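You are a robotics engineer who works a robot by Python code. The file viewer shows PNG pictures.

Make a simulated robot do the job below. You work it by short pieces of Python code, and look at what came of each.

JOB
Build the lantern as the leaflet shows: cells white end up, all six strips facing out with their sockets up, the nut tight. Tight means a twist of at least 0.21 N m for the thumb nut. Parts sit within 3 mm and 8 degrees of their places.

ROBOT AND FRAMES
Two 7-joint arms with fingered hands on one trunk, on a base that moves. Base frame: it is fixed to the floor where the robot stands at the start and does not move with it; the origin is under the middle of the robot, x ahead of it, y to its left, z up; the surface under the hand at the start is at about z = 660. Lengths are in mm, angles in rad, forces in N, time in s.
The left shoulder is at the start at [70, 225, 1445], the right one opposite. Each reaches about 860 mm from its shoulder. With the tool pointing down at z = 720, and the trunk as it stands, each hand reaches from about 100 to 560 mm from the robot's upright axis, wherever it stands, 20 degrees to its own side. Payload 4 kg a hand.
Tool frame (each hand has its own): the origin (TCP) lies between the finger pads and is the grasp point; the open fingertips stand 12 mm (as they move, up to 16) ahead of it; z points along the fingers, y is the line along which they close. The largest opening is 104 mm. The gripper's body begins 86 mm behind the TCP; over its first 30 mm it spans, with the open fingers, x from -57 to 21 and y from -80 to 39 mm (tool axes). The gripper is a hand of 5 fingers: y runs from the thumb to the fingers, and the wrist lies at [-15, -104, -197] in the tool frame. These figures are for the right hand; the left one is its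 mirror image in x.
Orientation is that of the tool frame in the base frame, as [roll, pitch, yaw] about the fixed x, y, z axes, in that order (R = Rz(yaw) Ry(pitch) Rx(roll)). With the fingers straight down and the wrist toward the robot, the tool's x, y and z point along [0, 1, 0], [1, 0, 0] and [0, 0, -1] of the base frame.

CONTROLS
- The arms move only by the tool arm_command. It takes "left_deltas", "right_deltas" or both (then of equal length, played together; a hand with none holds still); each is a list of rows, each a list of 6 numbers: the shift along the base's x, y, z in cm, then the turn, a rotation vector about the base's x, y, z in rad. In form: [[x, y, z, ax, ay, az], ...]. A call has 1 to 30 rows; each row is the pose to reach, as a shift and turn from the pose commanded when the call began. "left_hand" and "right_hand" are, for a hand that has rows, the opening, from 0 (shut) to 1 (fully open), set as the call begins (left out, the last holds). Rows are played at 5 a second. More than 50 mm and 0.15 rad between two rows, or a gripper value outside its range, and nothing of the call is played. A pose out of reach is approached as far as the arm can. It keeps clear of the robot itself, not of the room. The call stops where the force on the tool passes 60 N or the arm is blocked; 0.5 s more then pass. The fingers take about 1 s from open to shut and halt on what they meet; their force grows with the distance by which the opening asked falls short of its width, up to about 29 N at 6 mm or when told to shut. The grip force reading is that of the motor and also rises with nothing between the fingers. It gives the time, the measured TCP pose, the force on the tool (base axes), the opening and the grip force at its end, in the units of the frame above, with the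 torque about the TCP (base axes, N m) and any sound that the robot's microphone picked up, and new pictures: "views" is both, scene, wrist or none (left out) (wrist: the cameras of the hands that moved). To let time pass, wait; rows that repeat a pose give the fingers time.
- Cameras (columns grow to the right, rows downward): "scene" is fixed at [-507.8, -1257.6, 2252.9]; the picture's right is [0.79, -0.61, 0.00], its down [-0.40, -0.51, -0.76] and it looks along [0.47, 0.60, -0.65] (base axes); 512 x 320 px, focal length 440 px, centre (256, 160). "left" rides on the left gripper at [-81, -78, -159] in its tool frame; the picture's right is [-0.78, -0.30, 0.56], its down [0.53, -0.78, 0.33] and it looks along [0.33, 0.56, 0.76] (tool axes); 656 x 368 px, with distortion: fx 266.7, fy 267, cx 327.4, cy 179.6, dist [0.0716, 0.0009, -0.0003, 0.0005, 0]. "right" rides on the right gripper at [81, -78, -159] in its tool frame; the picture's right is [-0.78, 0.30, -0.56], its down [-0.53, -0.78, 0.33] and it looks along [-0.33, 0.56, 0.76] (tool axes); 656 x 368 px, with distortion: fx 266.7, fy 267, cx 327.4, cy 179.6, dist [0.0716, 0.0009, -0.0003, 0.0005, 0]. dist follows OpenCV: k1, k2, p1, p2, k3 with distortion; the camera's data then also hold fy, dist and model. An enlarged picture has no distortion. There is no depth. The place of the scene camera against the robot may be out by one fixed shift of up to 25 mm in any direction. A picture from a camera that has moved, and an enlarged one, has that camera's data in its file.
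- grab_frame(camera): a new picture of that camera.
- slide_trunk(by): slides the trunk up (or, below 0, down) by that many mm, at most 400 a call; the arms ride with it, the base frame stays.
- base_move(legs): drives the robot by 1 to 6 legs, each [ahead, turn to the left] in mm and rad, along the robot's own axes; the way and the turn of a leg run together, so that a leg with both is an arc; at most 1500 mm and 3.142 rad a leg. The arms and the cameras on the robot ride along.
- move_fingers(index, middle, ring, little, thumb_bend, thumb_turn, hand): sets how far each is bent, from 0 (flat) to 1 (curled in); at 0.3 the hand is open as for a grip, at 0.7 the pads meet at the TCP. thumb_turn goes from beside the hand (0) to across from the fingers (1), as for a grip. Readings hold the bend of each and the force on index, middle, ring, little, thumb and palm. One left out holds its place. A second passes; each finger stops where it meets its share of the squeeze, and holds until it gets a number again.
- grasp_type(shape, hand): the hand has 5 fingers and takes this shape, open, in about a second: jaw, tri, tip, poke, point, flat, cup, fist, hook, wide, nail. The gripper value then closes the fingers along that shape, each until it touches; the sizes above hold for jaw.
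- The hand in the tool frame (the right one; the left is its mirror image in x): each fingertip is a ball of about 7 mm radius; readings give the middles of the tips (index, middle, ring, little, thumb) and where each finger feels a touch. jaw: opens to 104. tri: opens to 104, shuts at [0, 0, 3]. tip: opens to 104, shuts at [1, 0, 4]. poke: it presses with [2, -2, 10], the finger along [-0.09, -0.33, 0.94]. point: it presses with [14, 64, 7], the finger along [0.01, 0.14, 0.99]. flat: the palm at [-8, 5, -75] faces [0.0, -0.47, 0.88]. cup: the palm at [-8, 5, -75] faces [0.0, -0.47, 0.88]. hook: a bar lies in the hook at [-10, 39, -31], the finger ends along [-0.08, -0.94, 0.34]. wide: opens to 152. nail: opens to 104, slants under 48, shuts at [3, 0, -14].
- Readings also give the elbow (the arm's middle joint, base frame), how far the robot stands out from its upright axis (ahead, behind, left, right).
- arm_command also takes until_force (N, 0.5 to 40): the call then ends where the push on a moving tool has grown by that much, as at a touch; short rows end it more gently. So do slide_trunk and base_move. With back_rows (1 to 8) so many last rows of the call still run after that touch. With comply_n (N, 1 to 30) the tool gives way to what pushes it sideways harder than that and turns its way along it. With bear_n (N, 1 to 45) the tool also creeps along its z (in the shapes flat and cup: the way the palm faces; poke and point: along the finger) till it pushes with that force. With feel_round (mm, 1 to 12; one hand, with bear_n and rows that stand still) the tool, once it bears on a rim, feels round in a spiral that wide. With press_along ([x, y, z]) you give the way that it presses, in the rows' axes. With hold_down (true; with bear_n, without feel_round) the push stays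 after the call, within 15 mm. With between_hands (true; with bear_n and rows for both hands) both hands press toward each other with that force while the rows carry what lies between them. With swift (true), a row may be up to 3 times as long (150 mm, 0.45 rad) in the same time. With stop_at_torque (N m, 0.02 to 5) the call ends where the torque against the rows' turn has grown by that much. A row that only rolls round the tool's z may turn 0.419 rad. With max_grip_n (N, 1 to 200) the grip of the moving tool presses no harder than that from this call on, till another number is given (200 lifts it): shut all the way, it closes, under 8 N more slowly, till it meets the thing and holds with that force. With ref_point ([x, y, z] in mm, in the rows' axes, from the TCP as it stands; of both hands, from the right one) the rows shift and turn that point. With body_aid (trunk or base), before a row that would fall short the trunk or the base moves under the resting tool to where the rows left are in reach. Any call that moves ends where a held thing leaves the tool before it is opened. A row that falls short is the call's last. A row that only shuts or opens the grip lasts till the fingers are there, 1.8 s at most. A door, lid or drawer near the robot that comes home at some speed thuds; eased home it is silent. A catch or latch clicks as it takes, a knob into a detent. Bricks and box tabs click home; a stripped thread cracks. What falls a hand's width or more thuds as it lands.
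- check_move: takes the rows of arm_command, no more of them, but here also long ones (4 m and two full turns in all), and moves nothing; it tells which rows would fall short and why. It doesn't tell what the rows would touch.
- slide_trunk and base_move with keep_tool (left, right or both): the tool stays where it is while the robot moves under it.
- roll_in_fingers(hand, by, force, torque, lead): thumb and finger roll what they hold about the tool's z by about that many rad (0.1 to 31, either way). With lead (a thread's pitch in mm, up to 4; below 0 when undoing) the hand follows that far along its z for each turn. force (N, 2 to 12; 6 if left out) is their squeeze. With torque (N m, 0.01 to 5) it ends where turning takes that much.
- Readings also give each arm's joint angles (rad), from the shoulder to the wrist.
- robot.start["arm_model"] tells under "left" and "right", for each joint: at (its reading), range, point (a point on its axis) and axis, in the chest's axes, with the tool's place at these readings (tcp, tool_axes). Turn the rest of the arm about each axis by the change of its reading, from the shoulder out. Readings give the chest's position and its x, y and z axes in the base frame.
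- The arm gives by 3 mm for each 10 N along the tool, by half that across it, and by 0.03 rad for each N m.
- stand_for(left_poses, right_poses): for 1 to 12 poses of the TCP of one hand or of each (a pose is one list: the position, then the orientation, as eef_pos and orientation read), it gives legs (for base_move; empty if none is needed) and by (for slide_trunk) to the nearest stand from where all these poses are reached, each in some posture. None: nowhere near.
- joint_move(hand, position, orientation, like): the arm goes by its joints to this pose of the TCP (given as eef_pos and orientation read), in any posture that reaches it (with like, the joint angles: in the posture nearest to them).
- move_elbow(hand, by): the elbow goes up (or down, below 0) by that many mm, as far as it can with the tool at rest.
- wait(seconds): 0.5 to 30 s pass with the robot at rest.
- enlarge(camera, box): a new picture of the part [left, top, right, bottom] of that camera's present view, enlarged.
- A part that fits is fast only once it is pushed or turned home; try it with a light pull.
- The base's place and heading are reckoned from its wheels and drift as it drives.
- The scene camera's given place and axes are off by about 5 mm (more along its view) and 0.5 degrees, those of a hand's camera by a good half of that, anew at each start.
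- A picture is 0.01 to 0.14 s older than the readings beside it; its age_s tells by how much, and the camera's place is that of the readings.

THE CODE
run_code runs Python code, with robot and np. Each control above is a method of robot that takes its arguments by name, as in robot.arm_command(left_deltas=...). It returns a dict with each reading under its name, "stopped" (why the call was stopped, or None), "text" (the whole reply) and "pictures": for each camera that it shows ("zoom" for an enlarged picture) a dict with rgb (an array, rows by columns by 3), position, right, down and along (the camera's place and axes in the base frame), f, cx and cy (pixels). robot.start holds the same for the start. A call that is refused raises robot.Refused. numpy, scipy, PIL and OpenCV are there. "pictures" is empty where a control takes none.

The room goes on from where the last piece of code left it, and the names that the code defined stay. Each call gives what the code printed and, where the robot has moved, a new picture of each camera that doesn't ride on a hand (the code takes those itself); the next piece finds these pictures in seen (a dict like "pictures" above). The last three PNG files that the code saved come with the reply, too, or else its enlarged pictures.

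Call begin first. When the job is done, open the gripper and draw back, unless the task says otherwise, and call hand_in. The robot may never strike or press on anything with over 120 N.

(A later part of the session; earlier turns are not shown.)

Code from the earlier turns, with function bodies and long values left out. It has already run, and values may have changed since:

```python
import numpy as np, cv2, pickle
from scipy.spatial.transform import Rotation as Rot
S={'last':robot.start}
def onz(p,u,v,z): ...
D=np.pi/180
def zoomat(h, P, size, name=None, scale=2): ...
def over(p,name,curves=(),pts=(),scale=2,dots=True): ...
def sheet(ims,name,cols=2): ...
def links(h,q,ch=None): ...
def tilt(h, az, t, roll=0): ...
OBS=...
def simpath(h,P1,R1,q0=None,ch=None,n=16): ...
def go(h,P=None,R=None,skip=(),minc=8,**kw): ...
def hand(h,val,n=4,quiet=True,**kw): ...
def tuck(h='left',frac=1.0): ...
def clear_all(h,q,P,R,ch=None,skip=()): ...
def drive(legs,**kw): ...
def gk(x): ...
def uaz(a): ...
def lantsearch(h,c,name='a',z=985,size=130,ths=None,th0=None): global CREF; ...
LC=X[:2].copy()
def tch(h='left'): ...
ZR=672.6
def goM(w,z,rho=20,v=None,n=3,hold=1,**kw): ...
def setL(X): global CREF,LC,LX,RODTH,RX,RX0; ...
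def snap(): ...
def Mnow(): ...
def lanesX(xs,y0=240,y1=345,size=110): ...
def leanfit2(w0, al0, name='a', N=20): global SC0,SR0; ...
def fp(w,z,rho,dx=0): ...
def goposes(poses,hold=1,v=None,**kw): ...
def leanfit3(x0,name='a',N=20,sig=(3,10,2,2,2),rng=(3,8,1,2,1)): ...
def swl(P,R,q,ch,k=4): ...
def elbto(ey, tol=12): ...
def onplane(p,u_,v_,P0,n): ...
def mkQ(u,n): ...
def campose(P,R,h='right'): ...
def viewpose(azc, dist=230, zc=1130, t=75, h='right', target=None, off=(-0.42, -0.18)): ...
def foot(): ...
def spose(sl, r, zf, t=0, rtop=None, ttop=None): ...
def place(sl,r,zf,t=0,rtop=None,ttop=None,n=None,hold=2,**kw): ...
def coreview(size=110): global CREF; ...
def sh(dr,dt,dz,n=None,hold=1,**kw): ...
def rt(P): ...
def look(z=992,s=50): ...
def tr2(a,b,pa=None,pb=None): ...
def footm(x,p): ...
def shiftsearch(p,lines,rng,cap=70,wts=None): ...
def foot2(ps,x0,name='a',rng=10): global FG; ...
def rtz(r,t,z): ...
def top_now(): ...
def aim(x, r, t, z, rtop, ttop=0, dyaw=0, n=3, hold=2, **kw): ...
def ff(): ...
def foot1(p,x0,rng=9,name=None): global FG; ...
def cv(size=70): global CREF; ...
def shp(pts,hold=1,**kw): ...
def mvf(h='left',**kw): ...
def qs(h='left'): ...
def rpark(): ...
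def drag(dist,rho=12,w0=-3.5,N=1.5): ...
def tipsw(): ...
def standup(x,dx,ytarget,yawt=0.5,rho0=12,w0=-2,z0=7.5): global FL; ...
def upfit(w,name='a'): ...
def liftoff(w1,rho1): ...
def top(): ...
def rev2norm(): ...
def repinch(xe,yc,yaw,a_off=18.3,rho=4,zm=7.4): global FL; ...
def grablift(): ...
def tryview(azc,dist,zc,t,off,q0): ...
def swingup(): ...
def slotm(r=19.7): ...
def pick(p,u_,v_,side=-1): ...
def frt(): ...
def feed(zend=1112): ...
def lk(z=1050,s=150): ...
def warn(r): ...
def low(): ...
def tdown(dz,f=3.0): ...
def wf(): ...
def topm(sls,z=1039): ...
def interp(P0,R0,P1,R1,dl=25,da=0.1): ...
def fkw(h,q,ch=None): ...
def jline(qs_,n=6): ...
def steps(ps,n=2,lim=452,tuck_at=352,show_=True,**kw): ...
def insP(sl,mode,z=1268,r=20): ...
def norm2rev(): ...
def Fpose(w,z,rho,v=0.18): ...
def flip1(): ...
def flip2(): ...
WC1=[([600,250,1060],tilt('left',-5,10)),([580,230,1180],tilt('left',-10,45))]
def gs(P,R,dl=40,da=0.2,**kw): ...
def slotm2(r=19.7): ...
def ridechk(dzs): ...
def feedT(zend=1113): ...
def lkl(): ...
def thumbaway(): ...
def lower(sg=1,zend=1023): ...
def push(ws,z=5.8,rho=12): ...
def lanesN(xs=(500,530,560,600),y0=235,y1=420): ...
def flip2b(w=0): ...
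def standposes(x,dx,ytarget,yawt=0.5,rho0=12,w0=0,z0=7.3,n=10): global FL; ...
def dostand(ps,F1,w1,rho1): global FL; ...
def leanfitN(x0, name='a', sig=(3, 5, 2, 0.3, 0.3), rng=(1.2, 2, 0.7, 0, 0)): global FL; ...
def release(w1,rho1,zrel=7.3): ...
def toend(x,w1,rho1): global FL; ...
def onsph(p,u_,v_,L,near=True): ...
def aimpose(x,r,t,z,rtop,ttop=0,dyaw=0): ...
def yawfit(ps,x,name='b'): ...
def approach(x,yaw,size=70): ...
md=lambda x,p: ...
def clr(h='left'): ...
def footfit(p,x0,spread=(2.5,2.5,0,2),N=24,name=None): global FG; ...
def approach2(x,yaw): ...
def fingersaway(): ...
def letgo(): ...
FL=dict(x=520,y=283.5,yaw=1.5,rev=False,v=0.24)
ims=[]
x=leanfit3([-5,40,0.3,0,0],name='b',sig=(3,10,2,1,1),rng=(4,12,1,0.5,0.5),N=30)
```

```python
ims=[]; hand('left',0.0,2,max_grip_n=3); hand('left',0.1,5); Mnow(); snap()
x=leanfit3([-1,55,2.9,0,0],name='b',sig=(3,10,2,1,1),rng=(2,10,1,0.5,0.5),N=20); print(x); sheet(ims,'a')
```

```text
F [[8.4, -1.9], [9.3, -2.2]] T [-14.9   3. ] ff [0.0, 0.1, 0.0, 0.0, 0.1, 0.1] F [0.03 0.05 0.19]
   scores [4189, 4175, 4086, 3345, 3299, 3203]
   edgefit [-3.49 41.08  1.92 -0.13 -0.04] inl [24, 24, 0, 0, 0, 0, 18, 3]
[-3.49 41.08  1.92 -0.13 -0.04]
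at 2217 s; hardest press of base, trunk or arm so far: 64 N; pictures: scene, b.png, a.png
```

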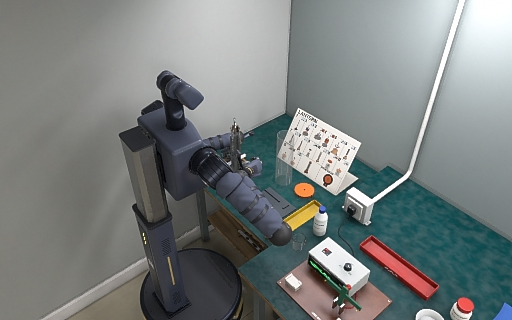

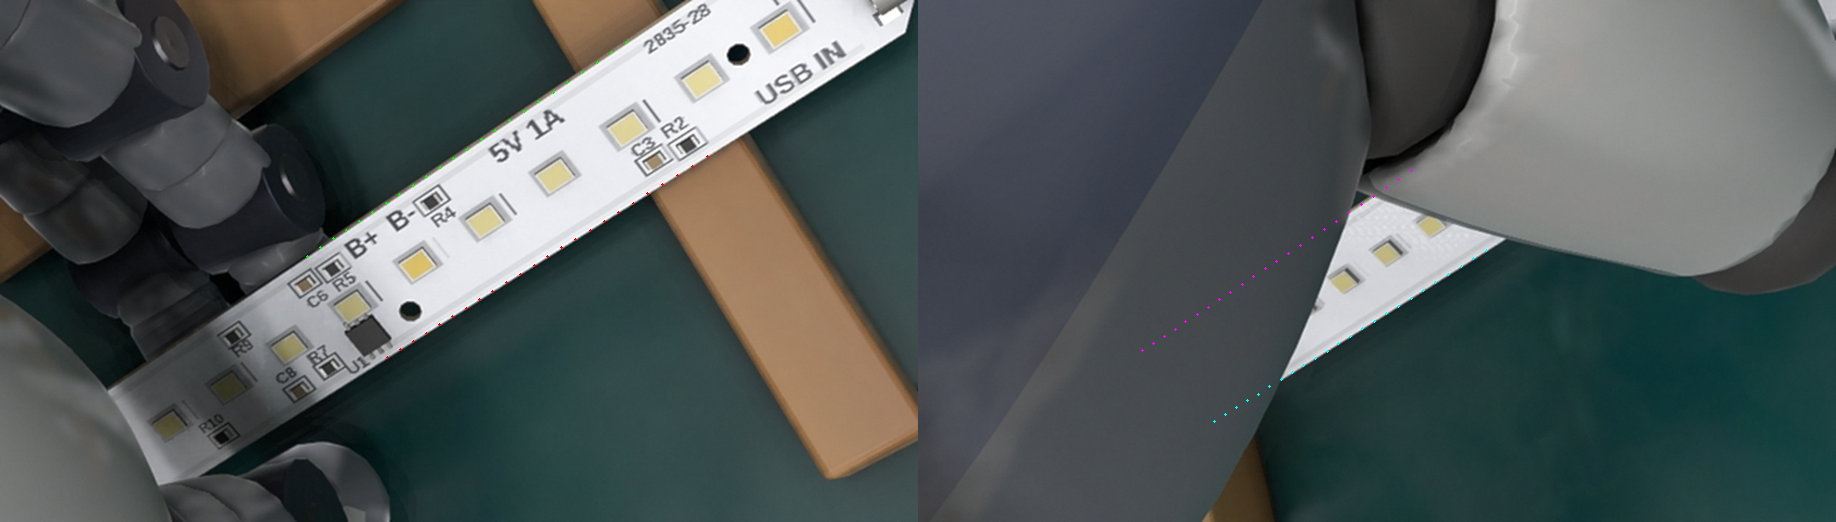

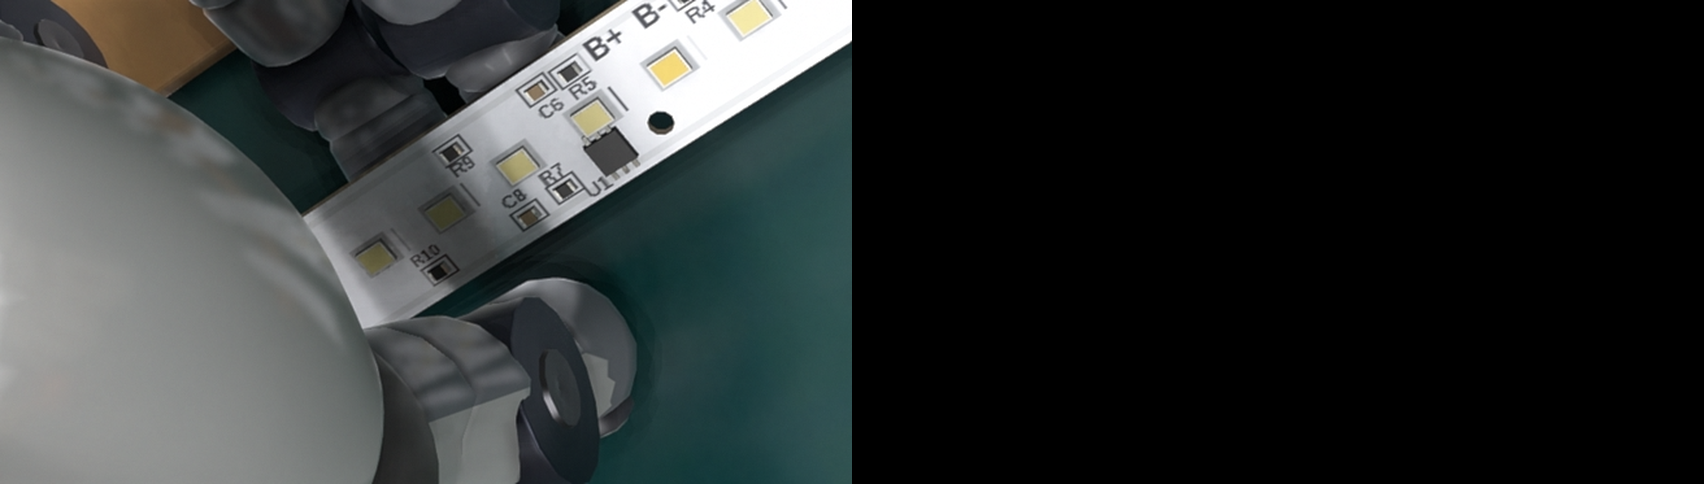

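```python
FL['y']-=4; ims=[]; flip2b(1); x=leanfit3([-1.5,76,4,0,0],name='b',N=30,sig=(3,10,2,0.5,0.5),rng=(1.5,6,1.8,0.3,0.3)); print(x); sheet(ims,'a')
```

```text
F [[11.4, 4.4], [12.4, 4.3]] T [-11.8   9.6] ff [0.0, 0.0, 0.0, 0.1, 0.1, 0.0] F [ 0.8 -0.9  0.5]
   F [[5.9, 6.1], [6.1, 5.8]] T [-7.4  8.7] ff [2.7, 2.8, 0.0, 0.0, 5.8, 0.0] F [-0.07  0.17  0.37]
   tips [[-8.5, 5.6, 3.5], [8.2, 5.8, 3.8]] [-0.3, -8.0, 3.8] touch [[-8.2, -0.4, 3.5], [8.8, 0.9, 3.1], None, None, [0.2, -2.0, 3.9]] ff [2.7, 2.8, 0.0, 0.0, 5.8, 0.0]
   scores [1850, 1473, 1423, 1298, 1283, 1250]
   edgefit [-3.85 73.02 -0.07  0.58 -0.18] inl [13, 13, 0, 0, 0, 0, 1, 6]
[-3.85 73.02 -0.07  0.58 -0.18]
at 2222 s; hardest press of base, trunk or arm so far: 64 N; pictures: scene, b.png, a.png
```

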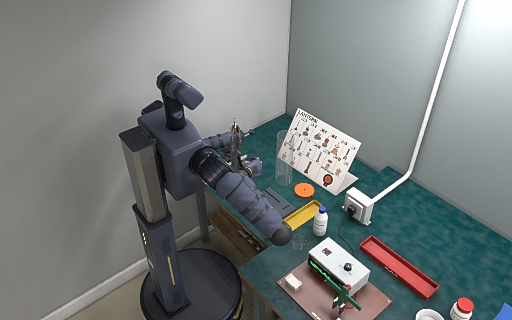

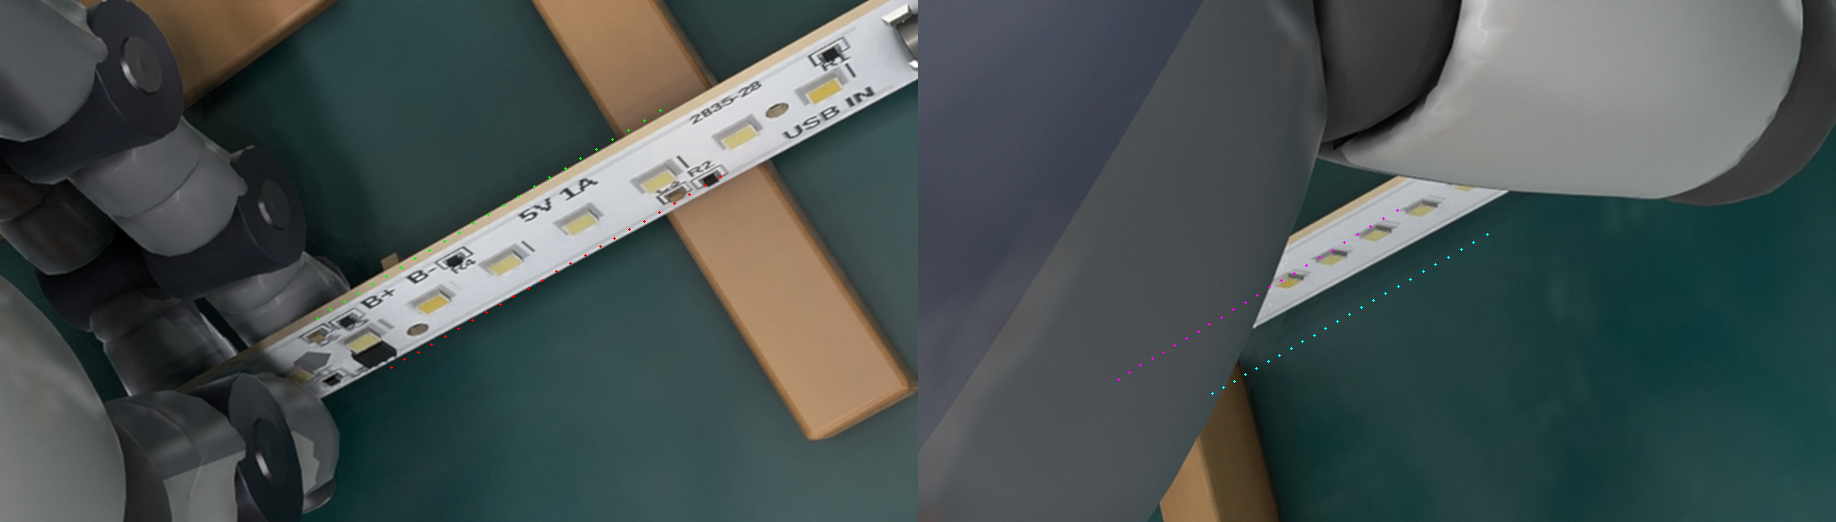

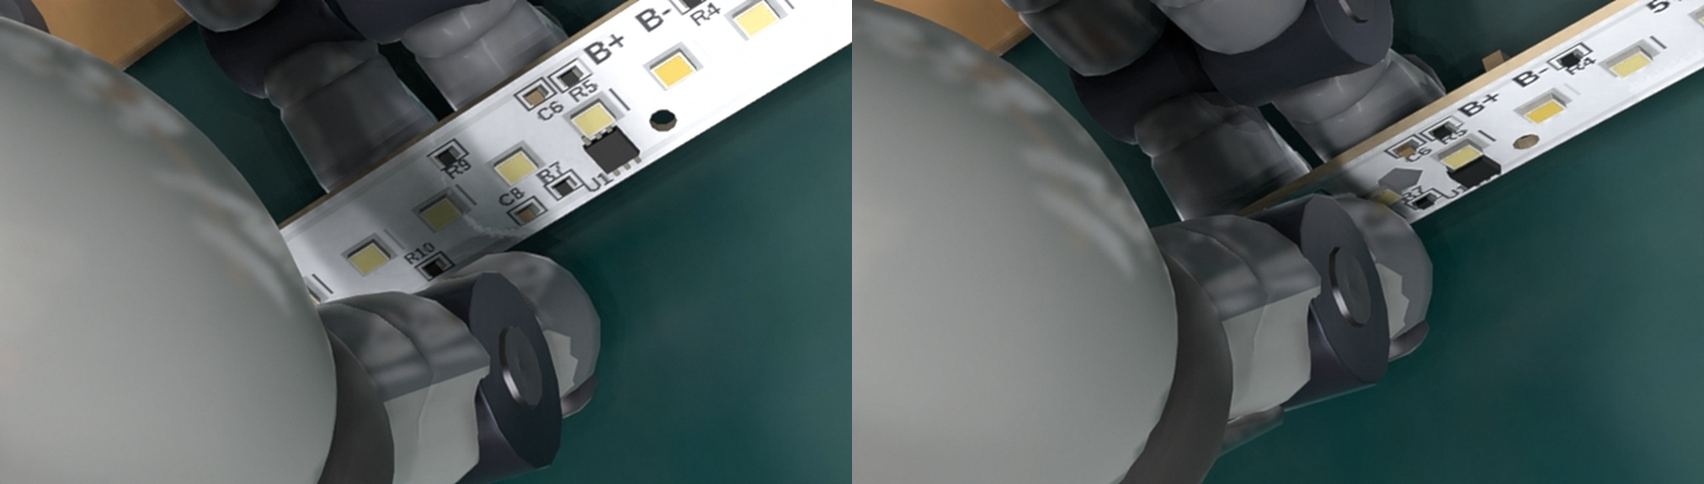

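```python
x=leanfit3([-2,76,-2.5,0,0],name='b',N=30,sig=(3,10,2,0.5,0.5),rng=(1.5,6,1.0,0.3,0.3)); print(x)
```

```text
scores [4635, 4632, 4600, 4590, 4589, 4587]
   edgefit [-2.41 71.94 -1.94 -0.48 -0.29] inl [24, 24, 0, 0, 0, 0, 20, 9]
[-2.41 71.94 -1.94 -0.48 -0.29]
at 2222 s; hardest press of base, trunk or arm so far: 64 N; pictures: b.png
```

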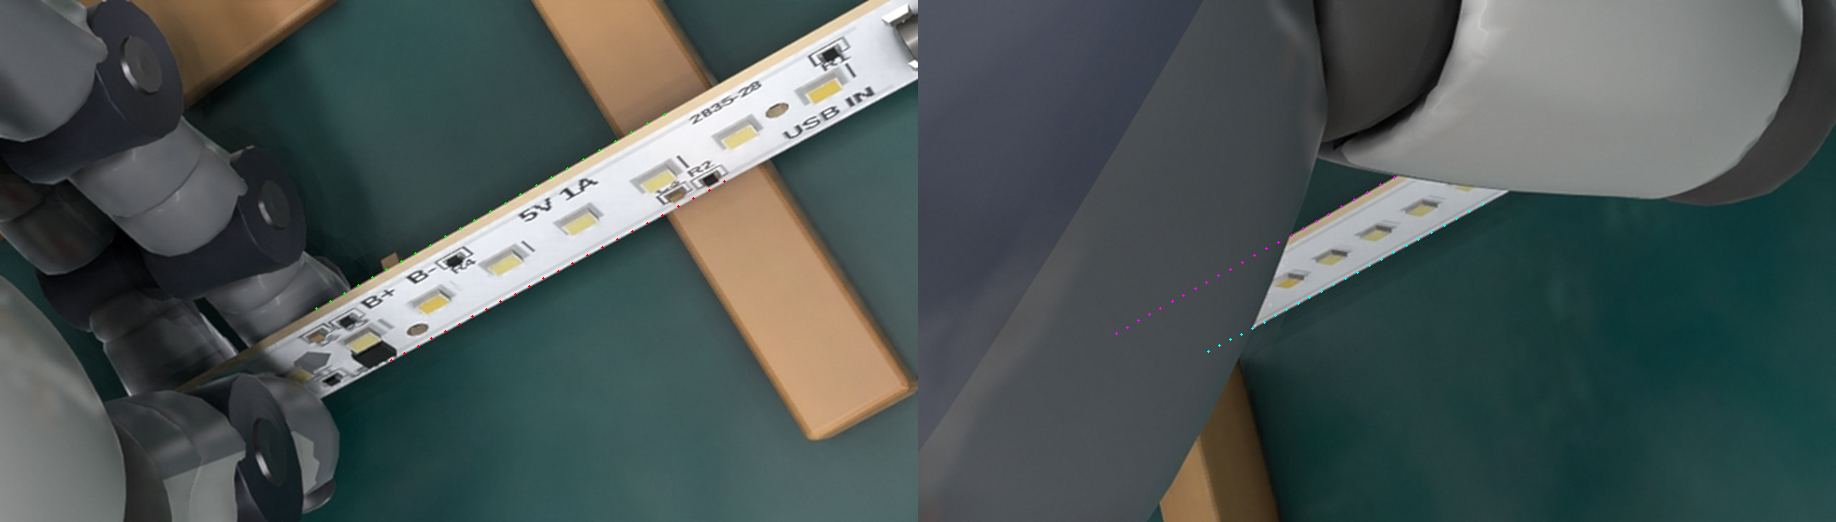

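```python
x[1]=73; ps,F1,w1,rho1=standposes(x,13,329); print(F1,w1,rho1)
q=np.array(S['last']['left_joint angles']); mc=[]
for P,R in ps[1::3]:
    sp=simpath('left',P,R,q,None,3); q=sp[-1][0]; mc.append(round(clear_all('left',q,P,R)['core']))
print(mc)
if min(mc)>15:
    dostand(ps,F1,w1,rho1); clr()
    x=leanfitN([w1,90,0.5-FL['yaw'],0,0]); print(x,FL)
```

```text
{'x': 533, 'y': 279.5, 'yaw': np.float64(2.440291770562929), 'rev': False, 'v': 0.24} 49.5 -5.0
[32, 30, 28, 26, 26]
     [218.7, 307.2, 897.7] [0.318, 0.274, -0.398, 1.41, -0.194, -1.799, 1.862] out 378.0
   F [[54.2, 8.2], [54.0, 8.7]] T [40.3  7.5] ff [2.7, 2.8, 0.1, 0.0, 5.4, 0.1] F [-0.23 -0.07  0.12]
     [227.6, 304.0, 898.1] [0.354, 0.274, -0.457, 1.312, -0.3, -1.799, 1.894] out 379.0
   F [[55.6, 7.7], [55.4, 8.3]] T [41.7  7.2] ff [2.7, 2.7, 0.1, 0.0, 5.5, 0.0] F [ 0.27 -0.33  0.15]
   F [[56.5, 6.7], [56.2, 7.2]] T [42.5  6. ] ff [2.7, 2.8, 0.0, 0.0, 6.0, 0.0] F [-0.28 -0.14  2.27]
{'rod': 46, 'cells': 70, 'core': 26, 'strips': 27, 'table': 8}
   scores [4569, 4568, 4568, 4567, 4567, 4566]
   edgefit [-0.18 90.56 -1.06 -0.   -0.11] inl [23, 24, 0, 0, 0, 0, 19, 8]
[49.32 90.56 -1.06 -0.   -0.11] {'x': 533, 'y': 279.5, 'yaw': np.float64(2.440291770562929), 'rev': False, 'v': 0.24}
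at 2228 s; hardest press of base, trunk or arm so far: 64 N; pictures: scene, a.png
```

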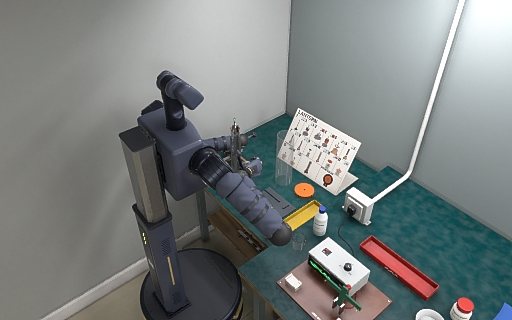

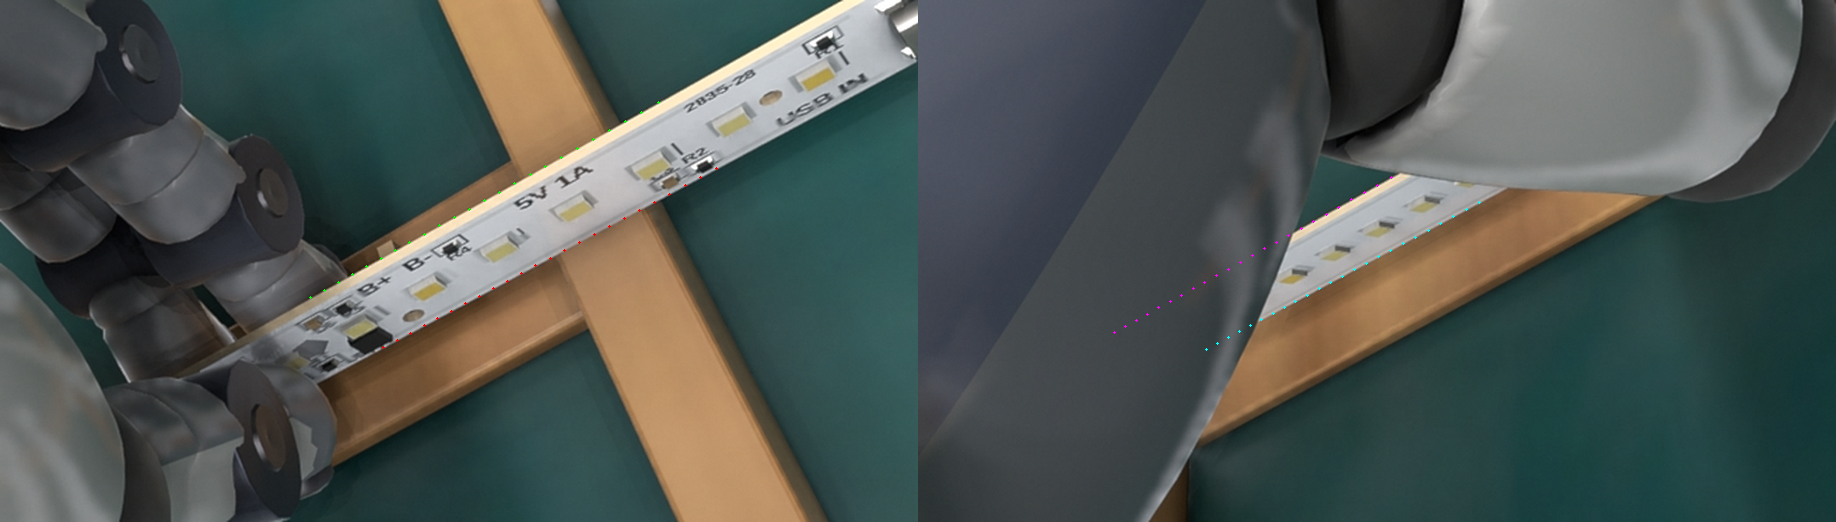

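```python
release(w1,rho1); x=leanfitN([x[0],90,x[2],0,0]); print(x)
if abs(x[1]-90)<3:
    pe=toend(x,w1,rho1); print(FL); sheet([over(pe,None,[],scale=1.4)],'b')
```

```text
F [[60.9, 6.4], [61.1, 7.5]] T [36.4  5.9] ff [0.0, 0.0, 0.0, 0.0, 0.0, 0.1] F [-0.19  0.01  0.57]
   scores [4600, 4600, 4600, 4600, 4600, 4600]
   edgefit [ 0.33 90.2  -1.28  0.   -0.16] inl [23, 24, 0, 0, 0, 0, 20, 9]
[49.66 90.2  -1.28  0.   -0.16]
     [283.9, 299.4, 931.6] [0.553, 0.253, -0.375, 1.134, -0.166, -1.719, 1.759] out 389.0
{'x': np.float64(602.9851075084805), 'y': np.float64(330.5768156753927), 'yaw': np.float64(1.1644427696160964), 'rev': False, 'v': 0.17}
at 2236 s; hardest press of base, trunk or arm so far: 64 N; pictures: scene, a.png, b.png
```

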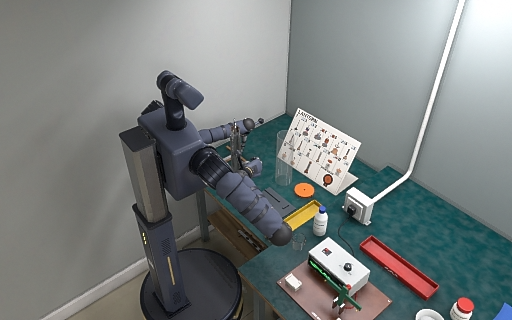

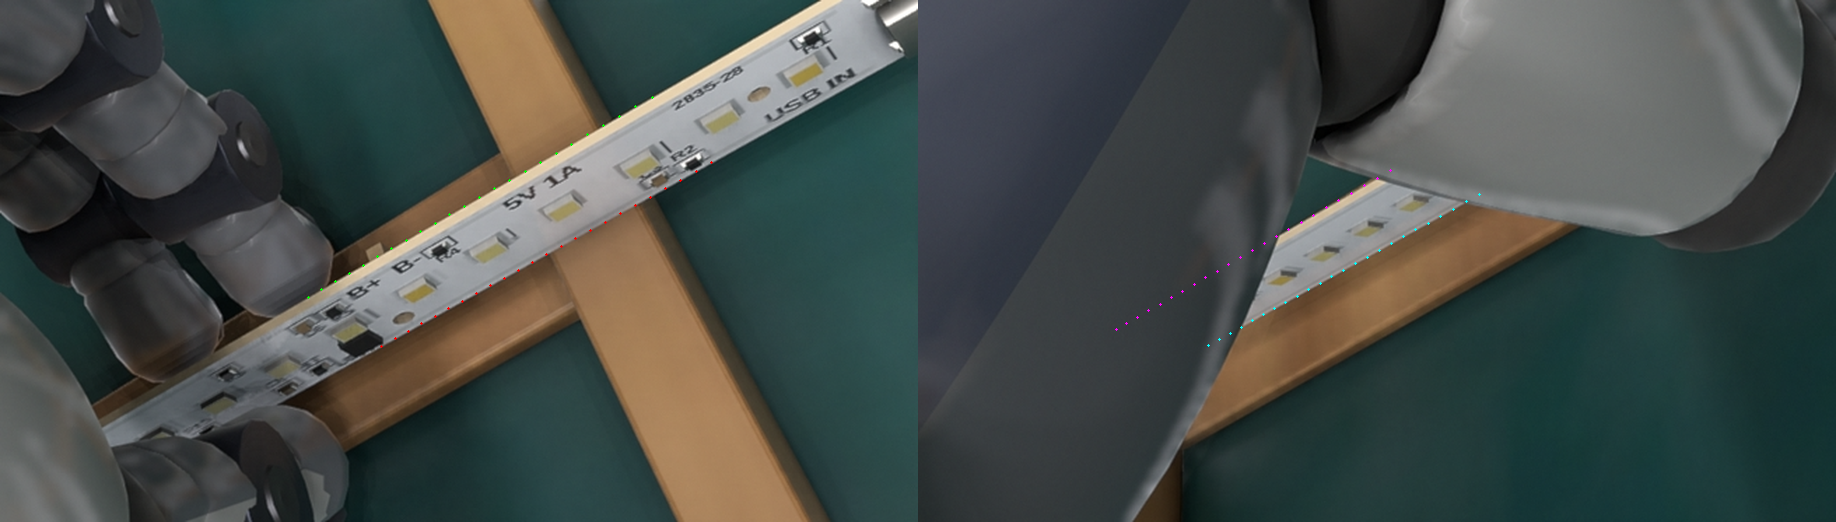

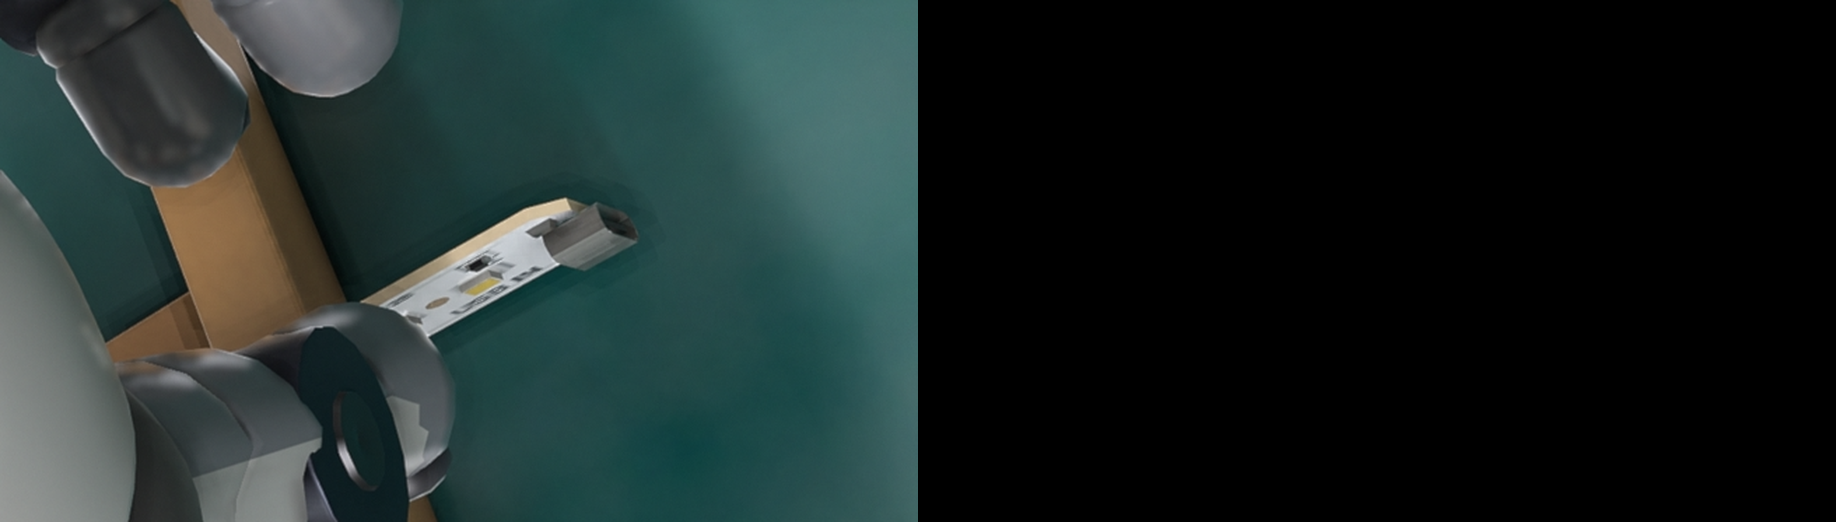

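```python
H=onz(pe,438/1.4,302/1.4,ZR+8); print(H, onz(pe,290/1.4,270/1.4,ZR)); ims=[]
repinch(H[0]+18.3-1.2,(FL['y']+H[1]+0.5)/2+0.6,FL['yaw'],rho=3,zm=7.8); sheet(ims,'a')
```

```text
[599.04 328.47 680.6 ] [581.15 341.37 672.6 ]
   F [[15.2, 5.8], [16.1, 7.0]] T [-16.8   9.8] ff [0.1, 0.1, 0.0, 0.0, 0.0, 0.0] F [-0.02  0.16  0.02]
(array([15.29,  6.1 ]), array([-17.18,   9.53]))
at 2238 s; hardest press of base, trunk or arm so far: 64 N; pictures: scene, a.png
```

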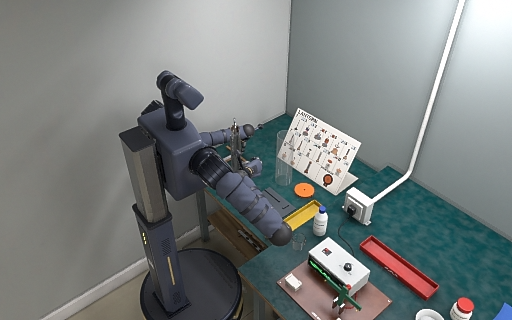

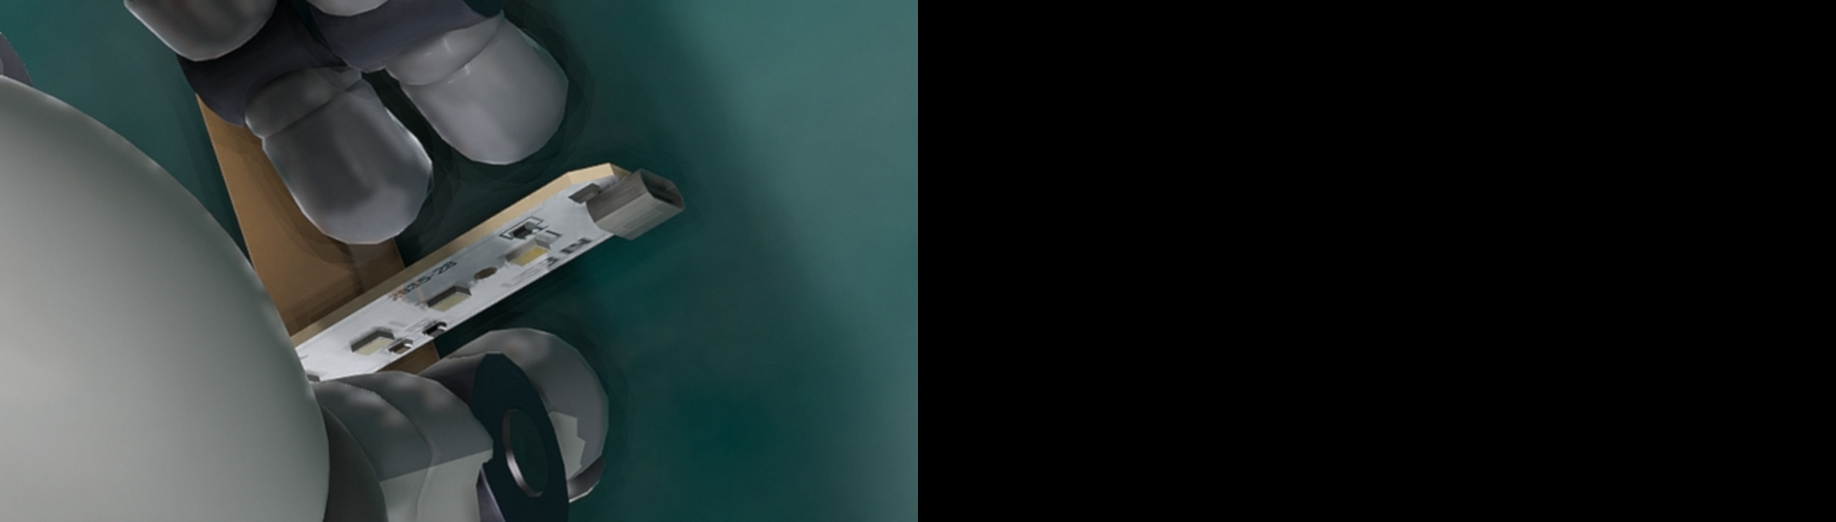

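```python
ims=[]; grablift(); ff(); qs(); sheet(ims,'a')
```

```text
F [[4.1, 7.0], [6.5, 7.7]] T [-7.5  9.5] ff [2.7, 2.9, 0.0, 0.0, 5.5, 0.1] F [0.   0.   0.14]
   F [[4.2, 7.0], [6.6, 7.7]] T [-6.2  9.7] ff [4.6, 3.9, 0.0, 0.0, 8.6, 0.0] F [ 0.37 -0.13  0.04]
   tips [[-8.3, 3.6, 4.5], [9.2, 6.0, 3.7]] [0.7, -6.9, 2.4] touch [[-8.5, -1.3, 4.0], [10.2, 1.6, 2.4], None, None, [0.3, -1.8, 2.9]] ff [4.6, 3.9, 0.0, 0.0, 8.6, 0.0]
   tips [[-8.3, 3.6, 4.5], [9.2, 6.0, 3.7]] [0.7, -6.9, 2.4] touch [[-8.8, -1.1, 4.2], [10.5, 0.7, 3.8], None, None, [-0.7, -2.0, 3.2]] ff [4.8, 3.9, 0.0, 0.0, 8.6, 0.0]
    ff [4.8, 3.9, 0.0, 0.0, 8.6, 0.0] F [-0.49  0.14 -0.33] top [-218.7 -143.5  725.3]
     [280.6, 304.6, 927.1] [0.543, 0.267, -0.391, 1.194, -0.166, -1.768, 1.763] out 380.0
at 2243 s; hardest press of base, trunk or arm so far: 64 N; pictures: scene, a.png
```

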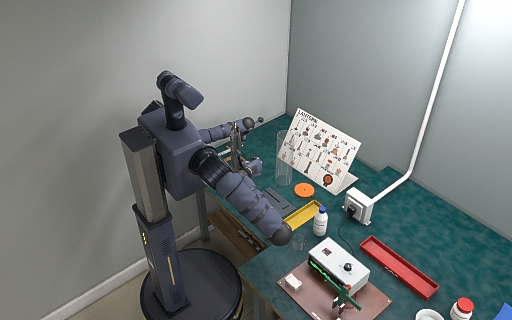

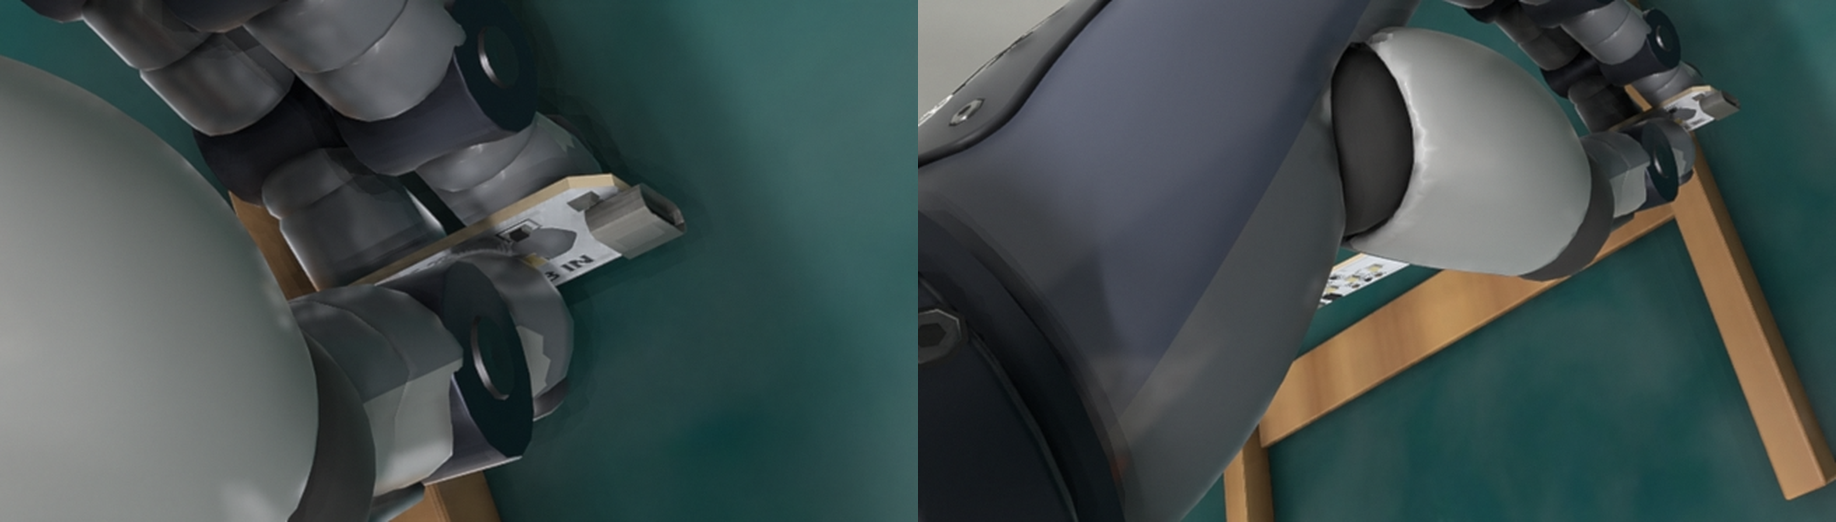

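```python
top(); tuck('left'); qs()
for P,R in WC1: gs(P,R)
ff(); drive([[-150,0]]); ff(); tch()
q0=np.array(S['last']['right_joint angles'])
for a in [(280,170,1210,48,(-0.45,0.1)),(290,170,1210,48,(-0.45,0.1)),(300,170,1210,48,(-0.45,0.1)),(270,275,1025,90,(-0.36,0.03)),(260,275,1025,90,(-0.36,0.03)),(280,275,1025,90,(-0.36,0.03))]:
    P,R,i,q,e,k,c=tryview(*a,q0); print(a,P.round(),np.round(i,2),'err',np.round(e,2),k,round(c),q.round(2))
```

```text
left pos [598.3 329.4 974.9] rpy [-177.     0.1 -178.9] F [0.2, 0.4, -0.2] T [0.03, -0.02, 0.01] gap 0.0 ff [4.9, 3.8, 0.0, 0.0, 8.7, 0.0]
right pos [ 404.    -8.4 1181.1] rpy [-179.7  -60.1   74.9] F [0.2, 0.2, -0.4] T [0.02, 0.01, 0.0] gap 30.7 ff [0.0, 0.0, 0.0, 0.0, 0.0, 0.0]
   chest [30.0, -1.1, 1439.8] [-937.0, 3.0]
    tuck [ 281.  304. 1175.] -> [ 275.9  252.3 1164.5] tcp off [ 0.9 -0.8 -0.1]
     [275.9, 252.3, 1164.5] [0.497, 0.084, -0.089, 1.194, -0.482, -1.702, 1.569] out 380.0
     [255.5, 217.2, 1152.1] [0.428, -0.003, -0.222, 1.55, -0.599, -1.834, 1.548] out 308.0
     [192.3, 277.2, 1128.2] [0.229, 0.175, -0.363, 2.121, -0.555, -1.676, 1.834] out 339.0
    ff [5.0, 4.2, 0.1, 0.0, 9.2, 0.1] F [0.2 0.1 0.1] top [-173.4  -51.9 1177.6]
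left pos [ 428.6  230.1 1180.7] rpy [-179.8   45.1  170.3] F [-0.5, 0.2, -0.6] T [-0.03, -0.01, 0.04] gap 0.0 ff [5.0, 4.3, 0.0, 0.1, 9.2, 0.0]
right pos [ 251.1   -8.6 1183.4] rpy [-179.7  -60.1   74.9] F [-0.7, -0.2, 0.0] T [0.04, -0.05, 0.01] gap 30.7 ff [0.0, 0.0, 0.1, 0.0, 0.1, 0.1]
   base [-120.8, -4.9, -0.001] chest [-119.7, -0.4, 1441.9] elbows [43.8, 277.1, 1128.4] [65.8, -460.5, 1241.3] [573.0, 270.0, 339.0, 531.0]
    ff [5.0, 4.3, 0.0, 0.1, 9.2, 0.0] F [-0.5  0.2 -0.6] top [ -29.2  -98.1 1178.2]
   tips [[-8.3, 3.6, 4.5], [9.3, 6.5, 4.1]] [0.7, -6.9, 2.4] touch [[-9.2, -1.2, 3.9], [8.8, 1.1, 2.4], None, None, [-1.1, -1.3, 4.3]] ff [5.0, 4.3, 0.0, 0.1, 9.2, 0.0]
(280, 170, 1210, 48, (-0.45, 0.1)) [ 492.   57. 1043.] [484.    -0.34   0.22] err 0.0 core 52 [ 1.34  0.07 -2.38  0.68  0.45  0.71  2.23]
(290, 170, 1210, 48, (-0.45, 0.1)) [ 503.   69. 1043.] [494.    -0.34   0.22] err 0.08 core 52 [ 1.16 -0.16 -2.55  0.05  0.45  1.15  2.36]
(300, 170, 1210, 48, (-0.45, 0.1)) [ 512.   82. 1043.] [504.    -0.34   0.22] err 0.22 core 52 [ 1.19 -0.19 -2.55  0.05  0.4   1.28  2.32]
(270, 275, 1025, 90, (-0.36, 0.03)) [440.  30. 944.] [474.    -0.35   0.02] err 0.22 core 52 [ 0.72 -0.03 -0.94  0.05 -0.46  1.35  2.3 ]
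(260, 275, 1025, 90, (-0.36, 0.03)) [423.  30. 944.] [464.    -0.35   0.02] err 0.1 core 52 [ 0.66 -0.05 -0.65  0.05 -0.6   1.24  2.21]
(280, 275, 1025, 90, (-0.36, 0.03)) [457.  33. 944.] [484.    -0.35   0.02] err 0.35 core 52 [ 0.78 -0.02 -1.21  0.07 -0.33  1.45  2.38]
at 2256 s; hardest press of base, trunk or arm so far: 64 N; pictures: scene
```

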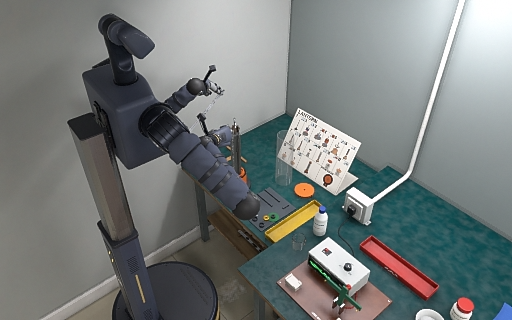

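```python
PVS=viewpose(277,170,1210,48,off=(-0.45,0.1))[:2]; PVL=viewpose(250,275,1025,90,off=(-0.36,0.03))[:2]
go('right',[380,-10,1150],tilt('right',85,55),quiet=True); q0=np.array(S['last']['right_joint angles'])
sp=simpath('right',*PVS,q0,None,8); print([round(min(clear_all('right',s[0],s[2],s[3]).values())) for s in sp])
go('right',*PVS,quiet=True); X=lantsearch('right',LC,size=110,ths=[14,17.6,21])
setL([X[0],X[1],1004.3,X[3]]); SL=X[3]+240; OBS['strips']=(*LC,27,660,1043)
ud=np.array([1,0.135,0]); ud/=np.linalg.norm(ud)
WF=[([385,195,1255],tilt('left',-12,68)),([365,110,1285],tilt('left',-12.4,84)),(insP(SL,'T',1285,70)[0],Rot.from_rotvec(uaz(SL+90)*(-7.7*D)).as_matrix()@tilt('left',SL+90,90))]
q=np.array(S['last']['left_joint angles'])
for P,R in WF:
    sp=simpath('left',P,R,q,None,6); q=sp[-1][0]; print(np.round(P),round(sp[-1][1],2),links('left',q)[1].round(),q.round(2),{k:round(v) for k,v in clear_all('left',q,np.array(P),R).items() if v<70},'foot',[rt(s[2]+s[3]@ud*265).round().tolist() for s in sp[2::2]])
```

```text
[132, 116, 101, 88, 79, 67, 58, 52, 52]
[(np.float32(20.6), [432.7, 127.8, 1004.5, 17.8]), (np.float32(20.5), [432.8, 128.2, 1003.9, 17.5]), (np.float32(20.5), [432.8, 128.2, 1003.8, 17.5]), (np.float32(20.4), [432.7, 127.4, 1005.0, 17.9]), (np.float32(20.0), [432.8, 128.1, 1004.0, 17.6])]
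   edgefit [ 432.78  128.17 1003.92   17.51] inl [20, 24, 18, 24, 6, 6, 24, 24, 20, 24, 5, 6]
[ 385  195 1255] 0.0 [ -13.  278. 1119.] [ 0.07  0.19 -0.49  2.37 -0.78 -1.49  2.07] {} foot [[-113.0, -198.0, 997.0], [-102.0, -180.0, 1002.0], [-90.0, -160.0, 1012.0]]
[ 365  110 1285] 0.0 [ -27.  234. 1113.] [ 0.03  0.07 -0.75  2.27 -1.2  -1.37  2.36] {} foot [[-61.0, -137.0, 1013.0], [-32.0, -114.0, 1018.0], [-3.0, -90.0, 1024.0]]
[ 418.   60. 1285.] 0.0 [  14.  185. 1121.] [ 0.16 -0.08 -0.75  2.02 -1.22 -1.33  2.58] {} foot [[21.0, -60.0, 1022.0], [46.0, -30.0, 1020.0], [70.0, 0.0, 1020.0]]
at 2260 s; hardest press of base, trunk or arm so far: 64 N; pictures: scene, a.png
```

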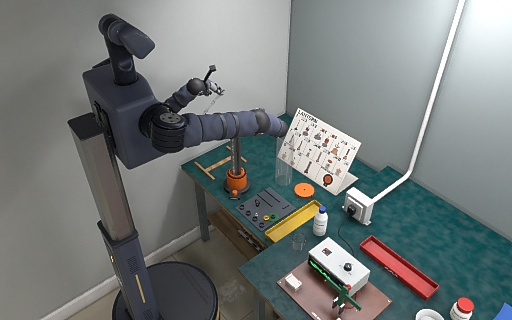

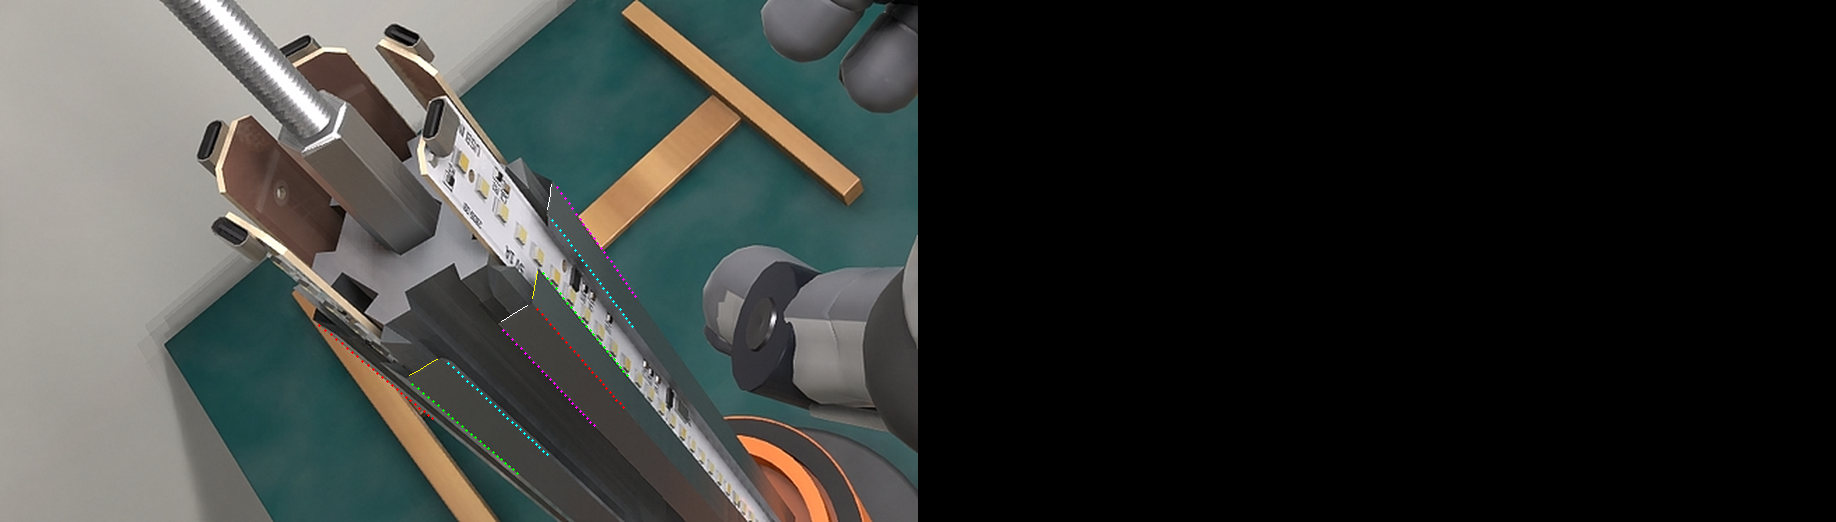

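```python
gs([385,195,1280],tilt('left',-12,68),dl=25,da=0.12,tuck_at=315); gs([360,100,1315],tilt('left',-12.4,84),dl=25,da=0.12,tuck_at=315)
gs(insP(SL,'T',1315,62)[0],WF[2][1],dl=25,da=0.12,tuck_at=315); ff()
p=dict(zoomat('right',rtz(40,0,1040),200)); sheet([over(p,None,slotm2(),scale=1.4)],'a')
```

```text
[21.5, 290.1, 1125.6] [0.164, 0.225, -0.524, 2.4, -0.75, -1.604, 2.051] out 360.0
     [24.7, 248.0, 1118.1] [0.19, 0.11, -0.871, 2.314, -1.164, -1.576, 2.314] out 326.0
     [56.2, 215.2, 1130.1] [0.295, 0.012, -0.815, 2.084, -1.11, -1.489, 2.546] out 308.0
    ff [5.4, 4.1, 0.0, 0.1, 9.5, 0.0] F [ 0.7 -0.5  0.3] top [  61.2    3.6 1314.9]
at 2271 s; hardest press of base, trunk or arm so far: 64 N; pictures: scene, a.png
```

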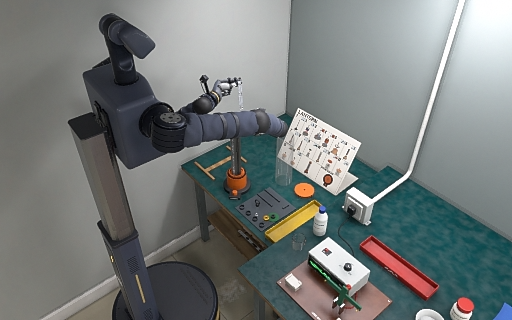

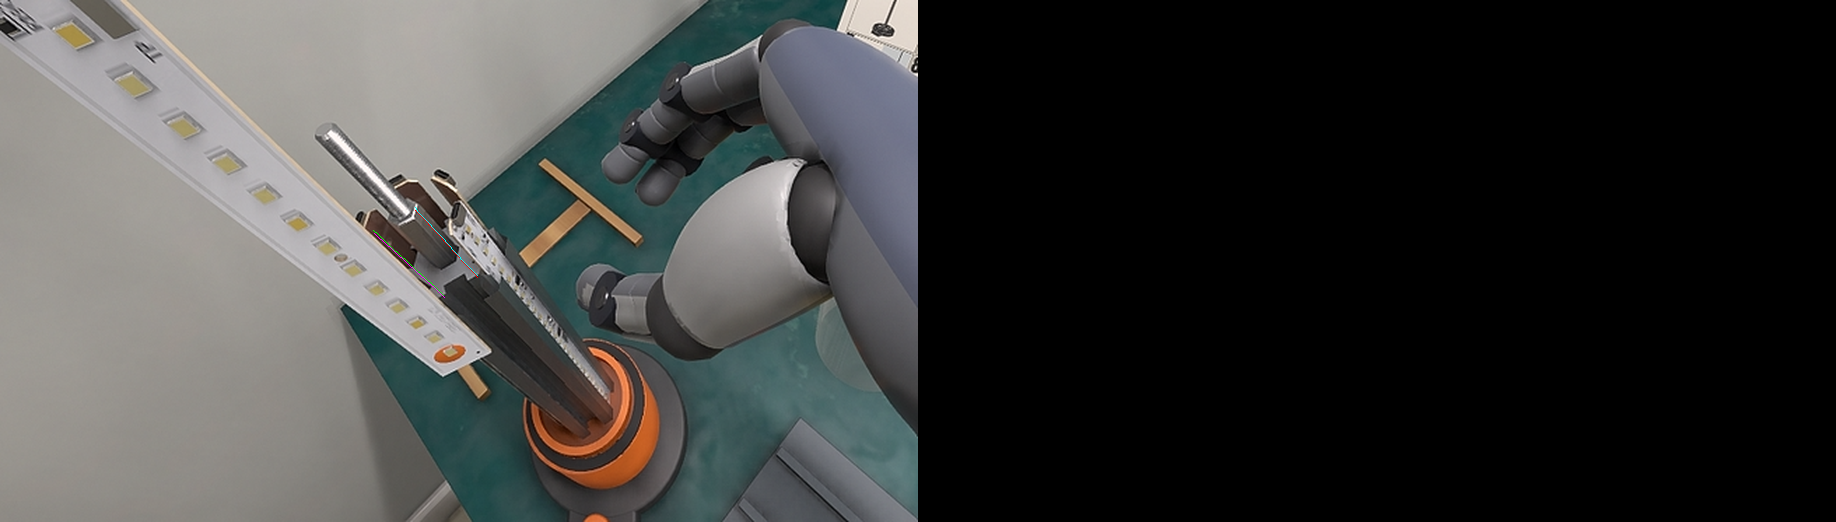

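```python
DZ=264.3; ims=[]; x=pick(p,492,350,side=1)
x=footfit(dict(zoomat('right',rtz(*x[:3]),70)),x[:2],spread=(1,1,0,3))
aim(x,44,0,1030,40,0,0,n=4,hold=0); aim([44,0,1030],34,0,1014,31,0,0,n=3,hold=1); qs()
x=footfit(cv(70),[34,0,0,x[3]],spread=(3,3,0,2),N=40); sheet(ims,'a')
```

```text
foot [  78.6    5.1 1050.6    0. ]
   foot [  78.4    4.8 1050.6   -6.1] top [  61.2    3.6 1314.9] [5.4, 4.1, 0.0, 0.1, 9.5, 0.0]
     [32.8, 253.6, 1124.2] [0.225, 0.129, -0.785, 2.073, -1.115, -1.403, 2.632] out 328.0
   cam shift! [ 0.9 -4.6  6.8]
   foot [  34.7   -2.8 1014.4   -0.5] top [  31.     0.  1278.7] [5.0, 4.8, 0.0, 0.1, 9.7, 0.1]
at 2273 s; hardest press of base, trunk or arm so far: 64 N; pictures: scene, a.png
```

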